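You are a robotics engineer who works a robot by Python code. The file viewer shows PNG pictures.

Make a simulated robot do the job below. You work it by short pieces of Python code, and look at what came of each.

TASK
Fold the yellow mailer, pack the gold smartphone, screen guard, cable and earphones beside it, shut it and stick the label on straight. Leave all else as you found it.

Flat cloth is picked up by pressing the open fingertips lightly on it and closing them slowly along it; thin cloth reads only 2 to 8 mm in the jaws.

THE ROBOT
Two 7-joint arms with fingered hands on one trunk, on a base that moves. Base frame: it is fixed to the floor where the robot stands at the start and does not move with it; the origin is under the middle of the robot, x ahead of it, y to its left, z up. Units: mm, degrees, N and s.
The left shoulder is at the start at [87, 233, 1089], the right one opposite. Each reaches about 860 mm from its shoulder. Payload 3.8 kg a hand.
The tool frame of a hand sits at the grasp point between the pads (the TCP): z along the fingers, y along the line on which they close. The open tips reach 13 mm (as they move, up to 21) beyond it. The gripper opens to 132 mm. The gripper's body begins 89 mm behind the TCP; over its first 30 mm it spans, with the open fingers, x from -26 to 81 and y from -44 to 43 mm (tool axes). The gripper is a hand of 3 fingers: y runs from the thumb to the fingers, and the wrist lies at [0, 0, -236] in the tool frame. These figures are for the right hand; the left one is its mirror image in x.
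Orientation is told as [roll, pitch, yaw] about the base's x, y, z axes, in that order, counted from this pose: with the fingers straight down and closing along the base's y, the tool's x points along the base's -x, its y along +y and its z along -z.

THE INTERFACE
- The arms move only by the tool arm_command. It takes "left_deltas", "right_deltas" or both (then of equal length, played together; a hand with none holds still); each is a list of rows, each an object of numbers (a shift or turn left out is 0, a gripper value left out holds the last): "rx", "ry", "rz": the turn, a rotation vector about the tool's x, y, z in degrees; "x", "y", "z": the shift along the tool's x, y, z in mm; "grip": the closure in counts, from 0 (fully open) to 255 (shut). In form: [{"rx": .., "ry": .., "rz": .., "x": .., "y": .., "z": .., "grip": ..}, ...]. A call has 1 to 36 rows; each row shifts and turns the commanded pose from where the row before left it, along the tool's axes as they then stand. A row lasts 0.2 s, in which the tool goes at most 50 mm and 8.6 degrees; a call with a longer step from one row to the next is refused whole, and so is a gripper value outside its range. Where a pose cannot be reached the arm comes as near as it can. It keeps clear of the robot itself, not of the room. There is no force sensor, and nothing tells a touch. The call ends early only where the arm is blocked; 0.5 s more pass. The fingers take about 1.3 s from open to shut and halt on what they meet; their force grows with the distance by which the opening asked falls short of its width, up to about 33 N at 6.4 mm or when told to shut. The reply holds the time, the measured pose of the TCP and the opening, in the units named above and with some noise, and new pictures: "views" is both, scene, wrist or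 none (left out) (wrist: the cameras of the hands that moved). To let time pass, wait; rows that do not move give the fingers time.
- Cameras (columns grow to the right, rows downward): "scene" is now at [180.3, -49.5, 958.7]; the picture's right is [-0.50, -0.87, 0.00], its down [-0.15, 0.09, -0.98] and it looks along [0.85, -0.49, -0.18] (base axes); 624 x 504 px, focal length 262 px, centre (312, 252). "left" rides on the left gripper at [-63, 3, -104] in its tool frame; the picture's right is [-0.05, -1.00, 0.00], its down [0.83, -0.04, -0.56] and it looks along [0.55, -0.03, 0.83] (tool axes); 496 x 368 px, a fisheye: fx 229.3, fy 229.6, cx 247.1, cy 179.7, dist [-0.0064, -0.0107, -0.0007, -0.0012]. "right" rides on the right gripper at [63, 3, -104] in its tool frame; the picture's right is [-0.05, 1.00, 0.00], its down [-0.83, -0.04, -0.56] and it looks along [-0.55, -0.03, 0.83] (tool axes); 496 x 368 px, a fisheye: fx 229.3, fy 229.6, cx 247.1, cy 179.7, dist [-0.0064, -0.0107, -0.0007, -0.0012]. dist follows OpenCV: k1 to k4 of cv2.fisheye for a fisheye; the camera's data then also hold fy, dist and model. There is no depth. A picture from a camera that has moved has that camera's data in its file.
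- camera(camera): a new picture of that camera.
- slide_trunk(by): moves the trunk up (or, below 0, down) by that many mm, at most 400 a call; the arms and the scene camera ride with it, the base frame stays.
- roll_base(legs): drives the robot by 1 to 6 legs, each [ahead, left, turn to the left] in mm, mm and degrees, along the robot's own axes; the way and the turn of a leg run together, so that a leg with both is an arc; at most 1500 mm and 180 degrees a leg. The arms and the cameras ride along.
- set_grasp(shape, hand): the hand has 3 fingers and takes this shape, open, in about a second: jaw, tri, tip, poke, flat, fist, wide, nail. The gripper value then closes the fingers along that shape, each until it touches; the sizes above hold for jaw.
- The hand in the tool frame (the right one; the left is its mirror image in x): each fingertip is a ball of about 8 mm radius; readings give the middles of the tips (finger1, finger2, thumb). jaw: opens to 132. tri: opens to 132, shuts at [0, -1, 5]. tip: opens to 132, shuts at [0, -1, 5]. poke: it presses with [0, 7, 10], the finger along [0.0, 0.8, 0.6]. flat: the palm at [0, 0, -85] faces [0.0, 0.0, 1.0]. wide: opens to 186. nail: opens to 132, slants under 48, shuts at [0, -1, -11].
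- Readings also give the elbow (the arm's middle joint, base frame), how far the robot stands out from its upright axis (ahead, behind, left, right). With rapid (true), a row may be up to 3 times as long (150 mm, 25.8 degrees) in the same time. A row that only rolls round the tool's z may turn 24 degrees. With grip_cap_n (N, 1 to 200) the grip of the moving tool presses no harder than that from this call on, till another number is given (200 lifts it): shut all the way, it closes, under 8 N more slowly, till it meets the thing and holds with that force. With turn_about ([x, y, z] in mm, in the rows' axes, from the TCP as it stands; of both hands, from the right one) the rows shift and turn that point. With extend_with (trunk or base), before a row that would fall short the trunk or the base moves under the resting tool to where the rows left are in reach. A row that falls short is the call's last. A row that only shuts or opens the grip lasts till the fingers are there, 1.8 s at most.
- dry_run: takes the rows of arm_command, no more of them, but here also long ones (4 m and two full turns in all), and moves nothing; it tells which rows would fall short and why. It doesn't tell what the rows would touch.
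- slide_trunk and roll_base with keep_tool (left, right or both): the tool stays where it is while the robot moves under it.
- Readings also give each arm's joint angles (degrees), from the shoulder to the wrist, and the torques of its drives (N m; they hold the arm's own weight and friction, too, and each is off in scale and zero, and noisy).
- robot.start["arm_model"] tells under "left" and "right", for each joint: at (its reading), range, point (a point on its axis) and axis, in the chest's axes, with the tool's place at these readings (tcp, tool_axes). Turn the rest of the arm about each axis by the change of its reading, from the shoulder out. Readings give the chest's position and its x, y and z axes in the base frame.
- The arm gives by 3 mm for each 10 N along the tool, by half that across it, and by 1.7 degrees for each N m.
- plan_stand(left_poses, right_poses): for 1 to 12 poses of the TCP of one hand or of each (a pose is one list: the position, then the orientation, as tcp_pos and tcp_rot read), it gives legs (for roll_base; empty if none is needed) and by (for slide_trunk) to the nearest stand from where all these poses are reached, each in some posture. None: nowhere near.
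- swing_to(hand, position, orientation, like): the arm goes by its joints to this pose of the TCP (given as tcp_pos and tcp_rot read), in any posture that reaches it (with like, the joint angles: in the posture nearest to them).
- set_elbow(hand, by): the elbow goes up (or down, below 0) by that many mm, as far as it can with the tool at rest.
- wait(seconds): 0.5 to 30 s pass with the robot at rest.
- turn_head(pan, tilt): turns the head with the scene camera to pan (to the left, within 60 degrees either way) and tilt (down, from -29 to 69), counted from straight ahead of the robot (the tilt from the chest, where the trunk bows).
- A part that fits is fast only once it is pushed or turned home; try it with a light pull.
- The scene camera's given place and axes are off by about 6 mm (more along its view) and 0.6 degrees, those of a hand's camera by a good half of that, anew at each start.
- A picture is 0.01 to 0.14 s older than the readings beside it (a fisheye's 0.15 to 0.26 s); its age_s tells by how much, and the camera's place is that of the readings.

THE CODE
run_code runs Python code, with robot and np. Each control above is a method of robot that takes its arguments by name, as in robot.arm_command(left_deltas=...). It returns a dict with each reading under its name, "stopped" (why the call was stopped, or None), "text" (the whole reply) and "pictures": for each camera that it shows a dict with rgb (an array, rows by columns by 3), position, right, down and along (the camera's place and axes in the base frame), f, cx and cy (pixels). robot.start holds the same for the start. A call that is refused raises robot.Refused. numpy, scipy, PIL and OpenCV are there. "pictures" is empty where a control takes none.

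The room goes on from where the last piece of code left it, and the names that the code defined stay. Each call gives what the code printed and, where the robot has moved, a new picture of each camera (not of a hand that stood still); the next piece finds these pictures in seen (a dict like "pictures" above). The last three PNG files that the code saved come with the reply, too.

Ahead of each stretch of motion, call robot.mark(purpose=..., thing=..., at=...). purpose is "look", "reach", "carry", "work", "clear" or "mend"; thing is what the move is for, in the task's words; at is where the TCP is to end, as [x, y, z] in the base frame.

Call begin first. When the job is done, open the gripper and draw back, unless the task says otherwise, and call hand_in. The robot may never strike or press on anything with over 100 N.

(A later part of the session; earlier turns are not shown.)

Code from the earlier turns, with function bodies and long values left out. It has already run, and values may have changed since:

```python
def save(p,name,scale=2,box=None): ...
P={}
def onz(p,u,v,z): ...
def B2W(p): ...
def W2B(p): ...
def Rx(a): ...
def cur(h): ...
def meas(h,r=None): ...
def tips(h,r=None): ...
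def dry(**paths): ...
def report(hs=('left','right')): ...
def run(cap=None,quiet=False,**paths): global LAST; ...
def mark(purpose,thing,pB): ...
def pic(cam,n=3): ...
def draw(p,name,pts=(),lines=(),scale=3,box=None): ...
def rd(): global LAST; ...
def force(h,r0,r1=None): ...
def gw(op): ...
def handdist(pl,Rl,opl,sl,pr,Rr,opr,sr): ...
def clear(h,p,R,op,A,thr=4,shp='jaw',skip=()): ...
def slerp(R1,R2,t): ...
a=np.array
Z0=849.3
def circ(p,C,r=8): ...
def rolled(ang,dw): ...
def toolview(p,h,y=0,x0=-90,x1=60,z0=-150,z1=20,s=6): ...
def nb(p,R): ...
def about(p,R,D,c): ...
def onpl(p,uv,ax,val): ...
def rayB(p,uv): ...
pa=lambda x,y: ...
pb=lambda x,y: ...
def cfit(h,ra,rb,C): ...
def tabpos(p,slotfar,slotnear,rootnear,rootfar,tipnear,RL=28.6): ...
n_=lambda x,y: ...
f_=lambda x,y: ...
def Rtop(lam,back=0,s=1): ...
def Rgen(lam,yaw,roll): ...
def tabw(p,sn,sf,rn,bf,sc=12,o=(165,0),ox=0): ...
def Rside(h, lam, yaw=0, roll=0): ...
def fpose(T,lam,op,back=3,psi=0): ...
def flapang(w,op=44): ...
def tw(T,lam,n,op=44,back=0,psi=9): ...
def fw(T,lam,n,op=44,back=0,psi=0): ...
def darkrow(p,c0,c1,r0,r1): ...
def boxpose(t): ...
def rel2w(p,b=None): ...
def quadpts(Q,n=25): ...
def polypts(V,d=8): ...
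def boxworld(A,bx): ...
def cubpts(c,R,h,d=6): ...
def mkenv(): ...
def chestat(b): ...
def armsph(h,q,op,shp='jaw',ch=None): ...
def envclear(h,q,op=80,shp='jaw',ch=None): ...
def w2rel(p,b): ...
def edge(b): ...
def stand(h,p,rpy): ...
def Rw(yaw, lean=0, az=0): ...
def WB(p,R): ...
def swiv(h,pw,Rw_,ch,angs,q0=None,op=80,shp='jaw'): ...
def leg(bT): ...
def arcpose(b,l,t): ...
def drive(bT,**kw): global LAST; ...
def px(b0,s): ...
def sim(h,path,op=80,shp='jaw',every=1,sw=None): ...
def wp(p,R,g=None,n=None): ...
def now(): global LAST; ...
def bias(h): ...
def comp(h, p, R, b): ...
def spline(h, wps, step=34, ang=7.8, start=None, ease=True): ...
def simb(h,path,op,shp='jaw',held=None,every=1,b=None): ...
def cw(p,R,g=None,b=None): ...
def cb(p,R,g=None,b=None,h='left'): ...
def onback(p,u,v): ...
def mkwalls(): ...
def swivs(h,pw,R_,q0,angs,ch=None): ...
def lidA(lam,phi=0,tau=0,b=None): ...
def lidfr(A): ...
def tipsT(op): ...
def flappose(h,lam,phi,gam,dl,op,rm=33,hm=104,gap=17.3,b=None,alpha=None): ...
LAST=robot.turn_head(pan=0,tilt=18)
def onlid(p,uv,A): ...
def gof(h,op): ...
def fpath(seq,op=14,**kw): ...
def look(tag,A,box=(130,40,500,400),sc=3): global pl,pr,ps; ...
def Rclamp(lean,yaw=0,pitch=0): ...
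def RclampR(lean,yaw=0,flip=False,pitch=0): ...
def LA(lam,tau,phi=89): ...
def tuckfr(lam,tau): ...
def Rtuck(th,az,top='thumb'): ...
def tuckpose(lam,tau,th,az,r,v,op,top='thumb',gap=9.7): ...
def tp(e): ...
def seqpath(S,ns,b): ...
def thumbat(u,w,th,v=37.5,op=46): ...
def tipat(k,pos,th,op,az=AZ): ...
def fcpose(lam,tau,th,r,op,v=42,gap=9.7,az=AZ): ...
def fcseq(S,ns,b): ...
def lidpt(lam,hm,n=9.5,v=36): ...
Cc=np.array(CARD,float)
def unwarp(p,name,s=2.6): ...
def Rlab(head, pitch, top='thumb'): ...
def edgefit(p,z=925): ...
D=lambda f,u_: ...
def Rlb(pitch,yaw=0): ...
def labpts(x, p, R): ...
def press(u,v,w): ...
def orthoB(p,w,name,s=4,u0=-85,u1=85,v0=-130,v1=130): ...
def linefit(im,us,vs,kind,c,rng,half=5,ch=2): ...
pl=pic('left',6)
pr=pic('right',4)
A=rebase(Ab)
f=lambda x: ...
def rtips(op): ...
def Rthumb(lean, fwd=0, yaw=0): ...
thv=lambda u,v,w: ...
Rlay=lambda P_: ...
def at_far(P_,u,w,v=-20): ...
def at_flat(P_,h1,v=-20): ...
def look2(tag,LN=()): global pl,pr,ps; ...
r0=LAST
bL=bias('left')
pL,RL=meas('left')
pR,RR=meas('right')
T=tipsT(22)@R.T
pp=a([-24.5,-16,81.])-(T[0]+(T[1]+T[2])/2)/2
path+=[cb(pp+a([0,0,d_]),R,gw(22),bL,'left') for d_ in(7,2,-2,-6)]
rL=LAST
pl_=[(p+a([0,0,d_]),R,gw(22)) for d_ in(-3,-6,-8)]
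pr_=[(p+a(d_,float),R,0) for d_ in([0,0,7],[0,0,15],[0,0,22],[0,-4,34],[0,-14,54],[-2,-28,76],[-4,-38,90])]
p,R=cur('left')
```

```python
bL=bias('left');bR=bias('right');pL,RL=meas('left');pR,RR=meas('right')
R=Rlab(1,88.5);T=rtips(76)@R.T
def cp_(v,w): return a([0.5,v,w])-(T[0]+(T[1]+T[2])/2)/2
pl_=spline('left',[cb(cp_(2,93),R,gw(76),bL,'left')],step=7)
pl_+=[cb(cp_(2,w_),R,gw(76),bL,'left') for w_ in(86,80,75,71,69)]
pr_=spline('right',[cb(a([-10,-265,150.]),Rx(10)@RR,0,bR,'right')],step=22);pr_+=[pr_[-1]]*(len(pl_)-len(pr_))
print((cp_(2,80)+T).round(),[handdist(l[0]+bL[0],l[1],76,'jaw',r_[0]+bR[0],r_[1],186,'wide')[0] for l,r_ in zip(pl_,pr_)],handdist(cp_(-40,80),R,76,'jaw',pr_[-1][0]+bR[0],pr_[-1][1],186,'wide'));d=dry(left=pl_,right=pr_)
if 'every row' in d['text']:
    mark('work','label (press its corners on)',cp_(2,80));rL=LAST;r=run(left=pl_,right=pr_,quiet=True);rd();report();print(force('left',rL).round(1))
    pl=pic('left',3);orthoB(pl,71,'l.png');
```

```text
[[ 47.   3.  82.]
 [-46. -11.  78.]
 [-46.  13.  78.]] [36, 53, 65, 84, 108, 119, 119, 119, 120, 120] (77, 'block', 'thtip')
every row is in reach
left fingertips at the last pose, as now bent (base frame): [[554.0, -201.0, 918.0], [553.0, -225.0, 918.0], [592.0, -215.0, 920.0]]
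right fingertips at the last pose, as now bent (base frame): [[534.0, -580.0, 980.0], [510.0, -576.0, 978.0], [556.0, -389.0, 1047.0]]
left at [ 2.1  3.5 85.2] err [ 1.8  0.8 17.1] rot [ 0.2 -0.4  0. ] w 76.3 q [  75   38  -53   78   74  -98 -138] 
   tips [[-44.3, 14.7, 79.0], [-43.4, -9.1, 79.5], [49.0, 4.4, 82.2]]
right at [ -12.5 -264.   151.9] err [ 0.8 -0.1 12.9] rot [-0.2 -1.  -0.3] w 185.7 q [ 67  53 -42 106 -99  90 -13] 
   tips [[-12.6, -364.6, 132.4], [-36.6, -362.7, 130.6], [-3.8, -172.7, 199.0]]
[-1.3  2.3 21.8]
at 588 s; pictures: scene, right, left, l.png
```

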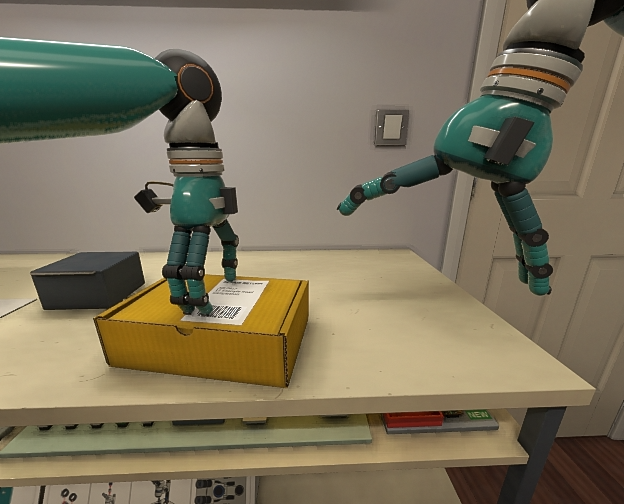

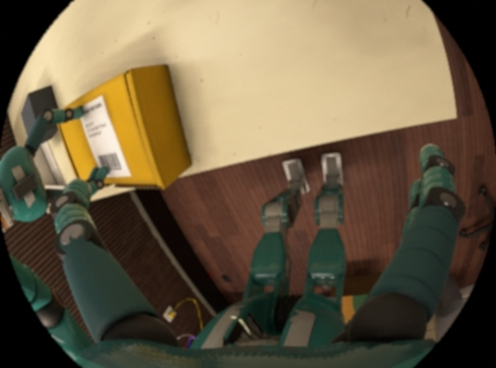

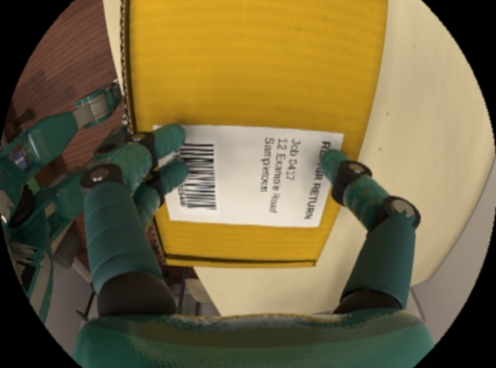

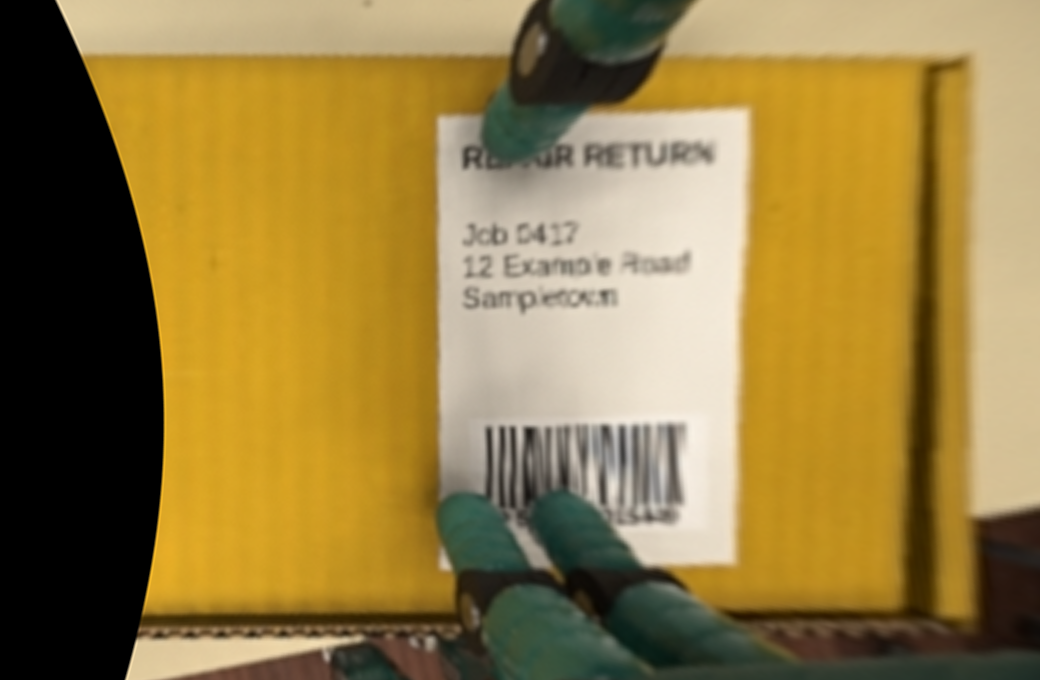

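```python
pl_=[cb(cp_(v_,w_),R,gw(76),bL,'left') for v_,w_ in((2,75),(1,84),(-7,92),(-20,95),(-33,92),(-40,85),(-41,78),(-41,73),(-41,69.5))]
mark('work','label (press its corners on)',cp_(-41,80));r=run(left=pl_,quiet=True);rd();report(['left']);print(force('left',rL).round(1))
pl=pic('left',3);orthoB(pl,71,'l.png');
```

```text
left at [  0.7 -39.7  84.7] err [ 0.5  0.6 16.1] rot [-0.  -0.5  0. ] w 76.5 q [  77   33  -54   77   73  -98 -134] 
   tips [[-46.8, -28.4, 78.6], [-44.7, -52.3, 79.0], [47.6, -38.8, 81.8]]
[-2.2  3.7 24.1]
at 591 s; pictures: scene, left, l.png
```

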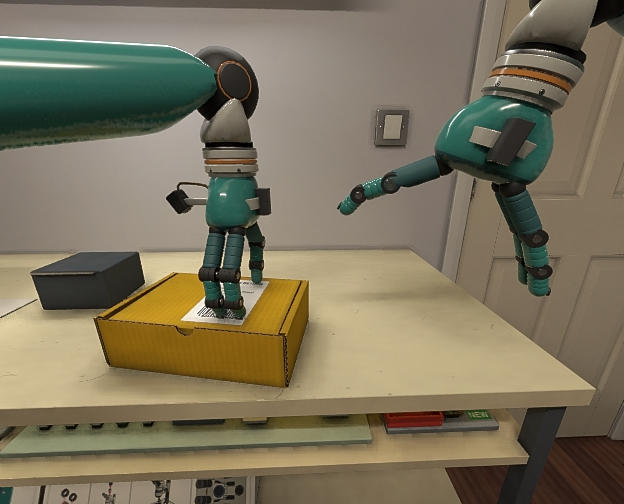

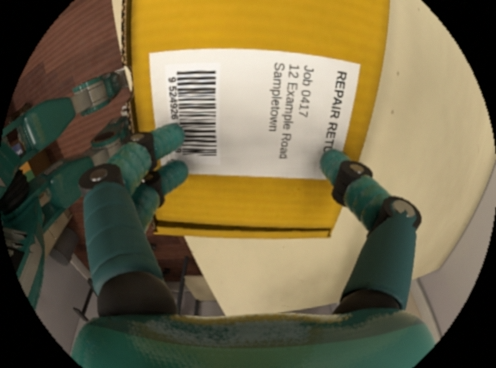

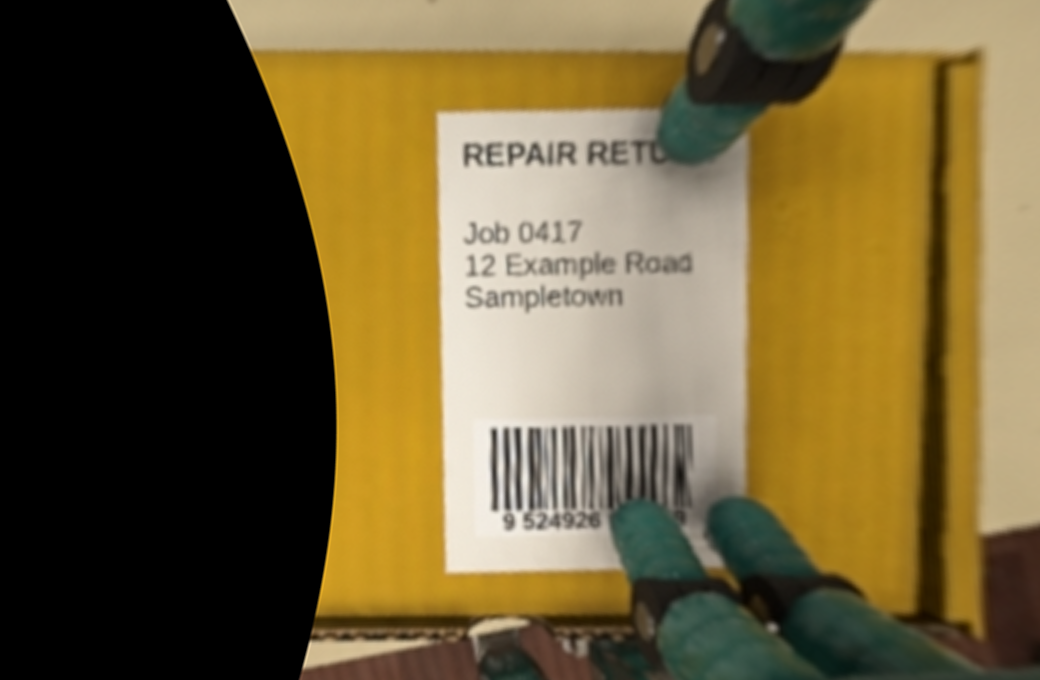

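```python
pe=a([-75,30,205.]);Re_=Rlab(0,76)
pl_=[cb(cp_(-41,w_),R,gw(76),bL,'left') for w_ in(76,86,102)]
pl_+=spline('left',[cb(a([-22,-22,150.]),slerp(R,Re_,.3),gw(140),bL,'left'),cb(pe,Re_,0,bL,'left')],step=26,start=pl_[-1])
print([min(list(clear('left',p+bL[0],R_,186*(1-g/255),A,thr=60).values())+[60]) for p,R_,g in pl_]);simb('left',pl_,150,every=3,b=bL);d=dry(left=pl_)
if 'every row' in d['text']:
    mark('clear','label and mailer',pe);r=run(left=pl_,quiet=True);LAST=robot.wait(seconds=3);report()
    ps=pic('scene',8);pl=pic('left',6);pr=pic('right',6);P['z1s'],P['z1l'],P['z1r']=ps,pl,pr
    save(ps,'s.png',5,(85,235,325,395));orthoB(pl,71,'l.png');save(pr,'r.png',5,(40,40,220,210))
```

```text
[-7, 3, 19, 35, 58, 60, 60, 60, 60]
0 [ 569 -257  930] [  77   33  -54   76   72  -98 -134] 0.0 el [ 348  -52 1126] {'card': (283, 'upper'), 'disp': (231, 'cam'), 'box': (2, 'thtip'), 'wall': (353, 'thtip')} 
3 [ 563 -252  969] [  79   35  -52   80   74 -102 -132] 0.0 el [ 349  -42 1144] {'card': (283, 'upper'), 'disp': (250, 'cam'), 'box': (43, 'thtip'), 'wall': (358, 'thtip')} 
6 [ 523 -211 1031] [  77   48  -46  101   77 -105 -126] 0.0 el [ 319   21 1163] {'card': (276, 'upper'), 'disp': (257, 'thtip'), 'box': (113, 'fbtip'), 'wall': (393, 'thtip')} 
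8 [ 498 -181 1054] [  74   55  -41  110   79 -105 -124] 0.0 el [ 293   57 1171] {'card': (285, 'upper'), 'disp': (253, 'thtip'), 'box': (143, 'fbtip'), 'wall': (416, 'thtip')} 
every row is in reach
left fingertips at the last pose, as now bent (base frame): [[455.0, -166.0, 1039.0], [455.0, -190.0, 1039.0], [545.0, -184.0, 1062.0]]
left at [-73.7  30.7 205.4] err [1.3 0.  5.8] rot [ 0.3 -0.3  0.1] w 183.8 q [  79   59  -48  111   83 -100 -123] 
   tips [[-174.5, 43.0, 192.8], [-174.1, 18.5, 193.6], [20.6, 31.0, 244.2]]
right at [ -12.1 -264.   150.5] err [ 1.2 -0.1 11.5] rot [ 0.2 -0.9 -0.5] w 185.7 q [ 67  53 -42 106 -99  89 -13] 
   tips [[-12.5, -364.4, 130.2], [-36.5, -362.5, 128.5], [-3.1, -173.0, 198.2]]
at 597 s; pictures: scene, left, s.png, l.png, r.png
```

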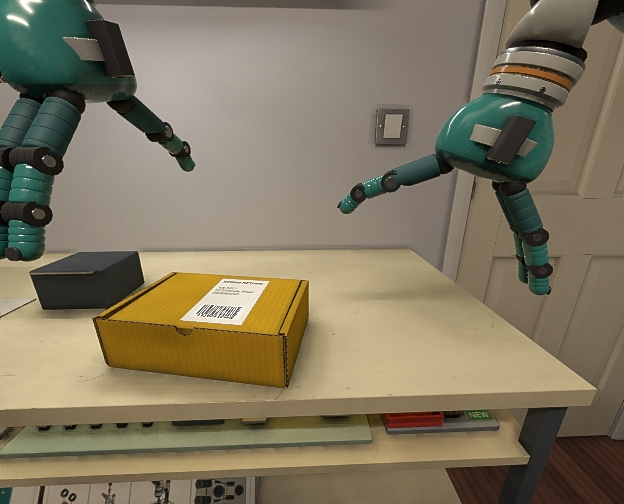

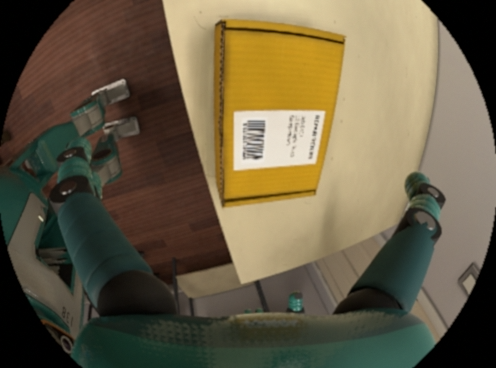

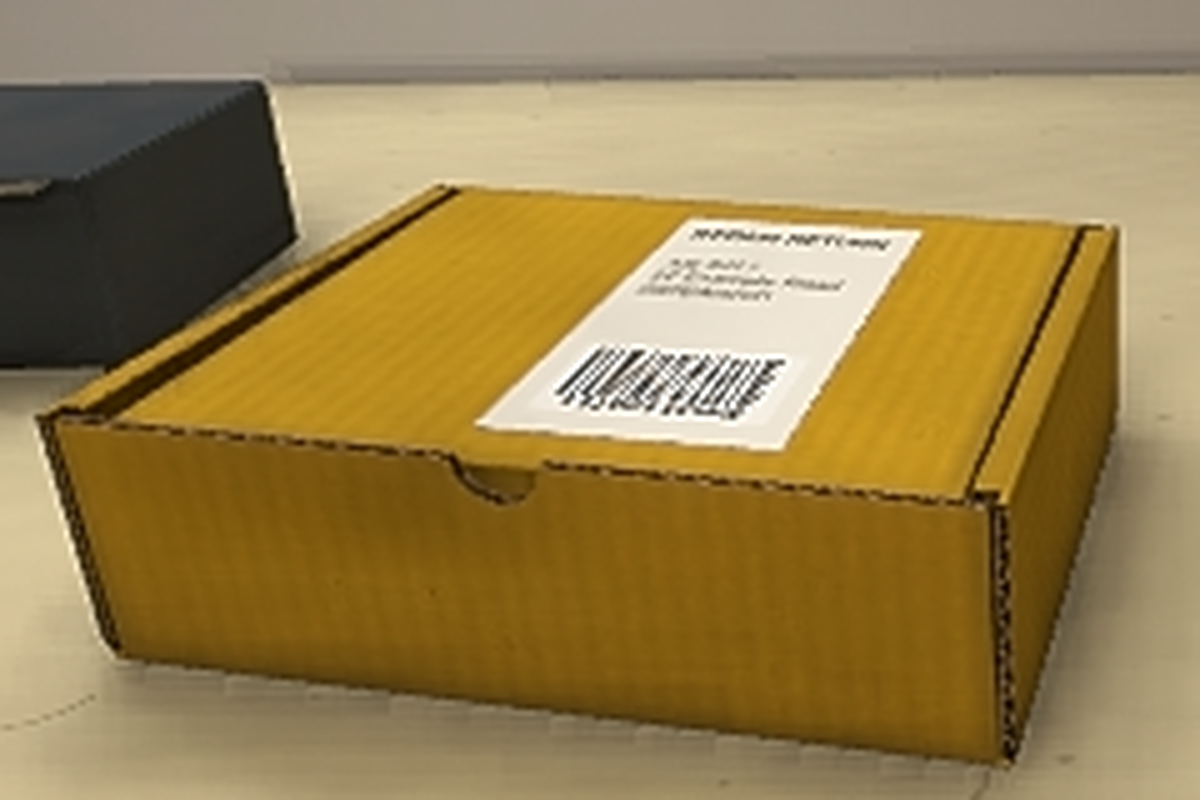

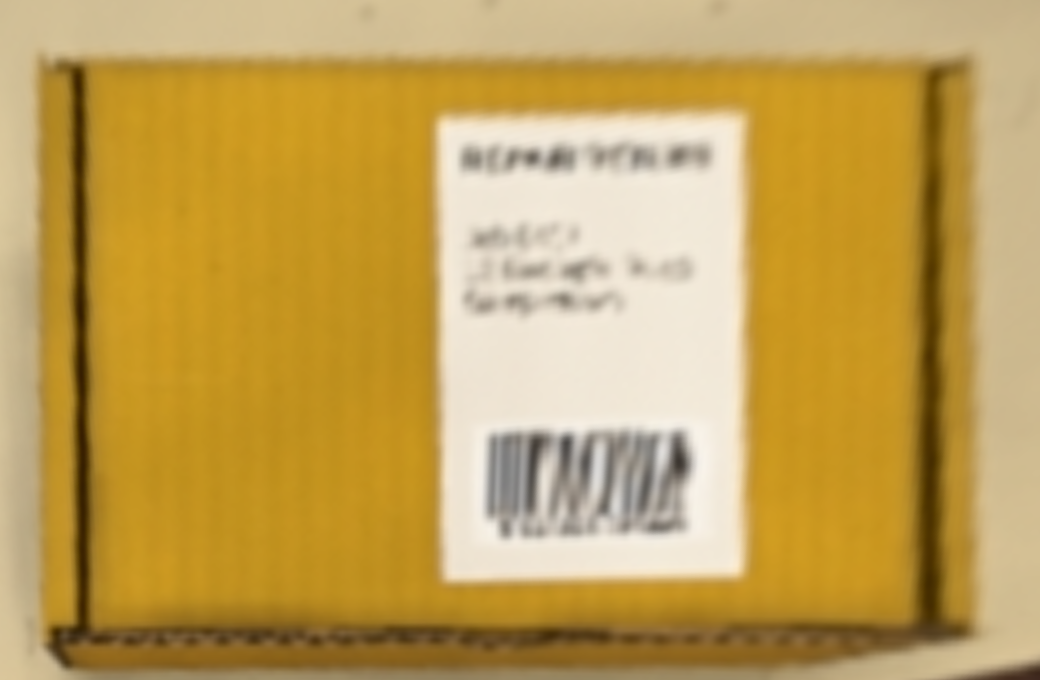

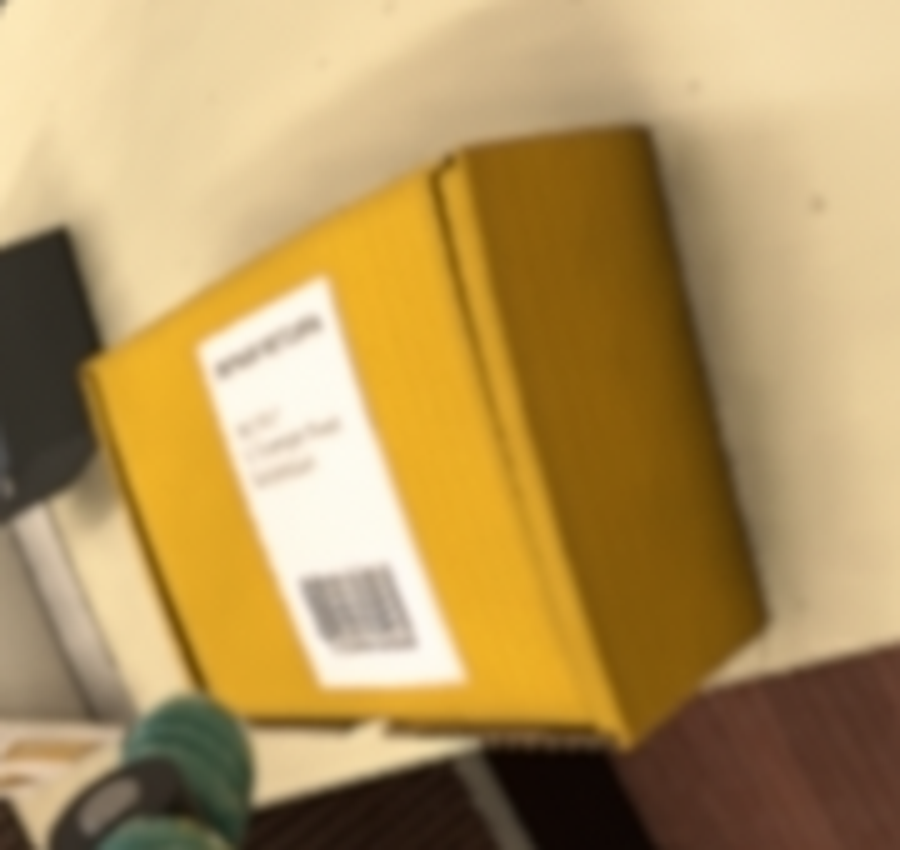

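```python
im,us,vs=orthoB(pl,71,None)
print('label far/near edge',linefit(im,us,vs,'u',56,(-50,14)),linefit(im,us,vs,'u',-59,(-50,14)),'left/right',linefit(im,us,vs,'v',20,(-50,50)),linefit(im,us,vs,'v',-56,(-50,50)),'box back edge',linefit(im,us,vs,'u',70,(-95,100)))
print('box corners from the table front edge',[round(-edge(B2W([u_,v_,0]))) for u_,v_ in((-73,-117),(-73,117))])
for nm,uv in(('dispenser front right foot',(105.5,308.3)),): print(nm,onz(ps,*uv,Z0).round())
print('earlier',onz(P['lab_s'],*px((175,230),10)(955,738),Z0).round())
draw(P['i8s'],'a.png',[],[W2B(np.vstack([Cc,Cc[:1]]))],3,(0,130,260,400));draw(pr,'b.png',[],[W2B(np.vstack([Cc,Cc[:1]]))],5,(0,90,140,260))
```

```text
label far/near edge (np.float64(0.91), np.float64(56.5)) (np.float64(1.0), np.float64(-59.8)) left/right (np.float64(0.56), np.float64(20.3)) (np.float64(-0.05), np.float64(-56.1)) box back edge (np.float64(-0.07), np.float64(70.3))
box corners from the table front edge [14, 60]
dispenser front right foot [640.  30. 849.]
earlier [640.  18. 849.]
at 597 s; pictures: a.png, b.png
```

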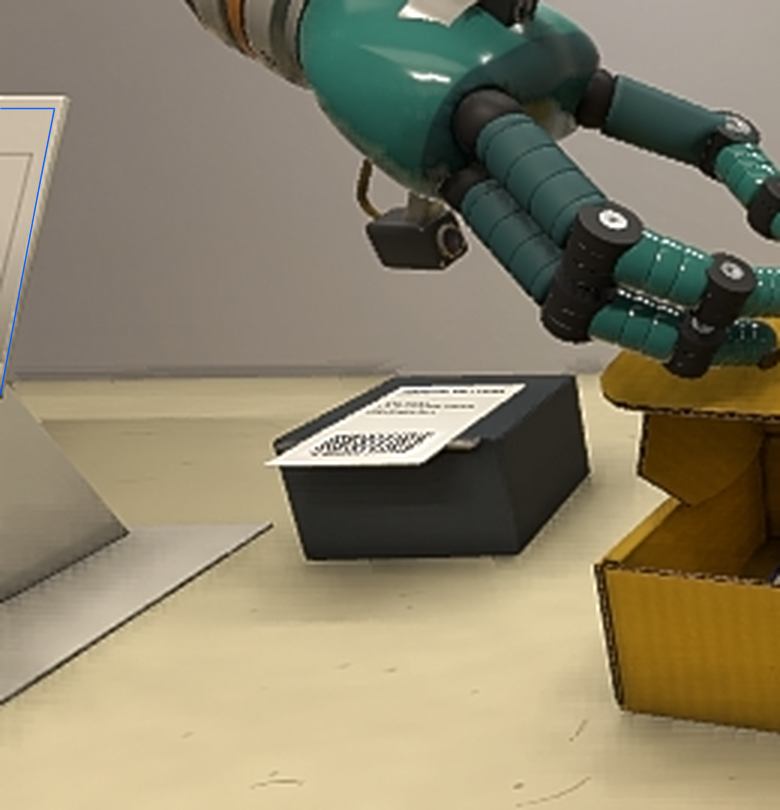

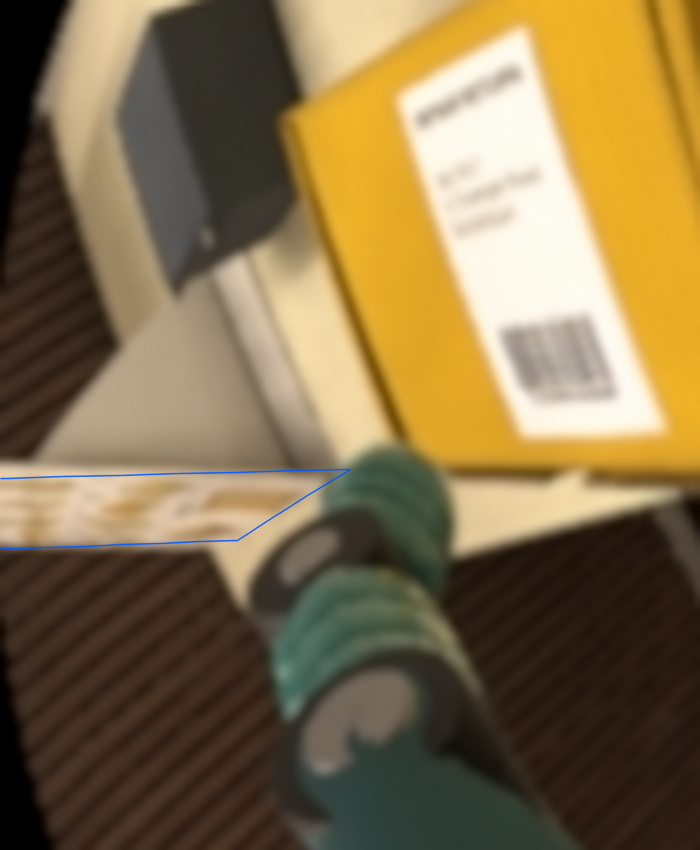

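Request:
hand_in()

```text
Handed in.
```

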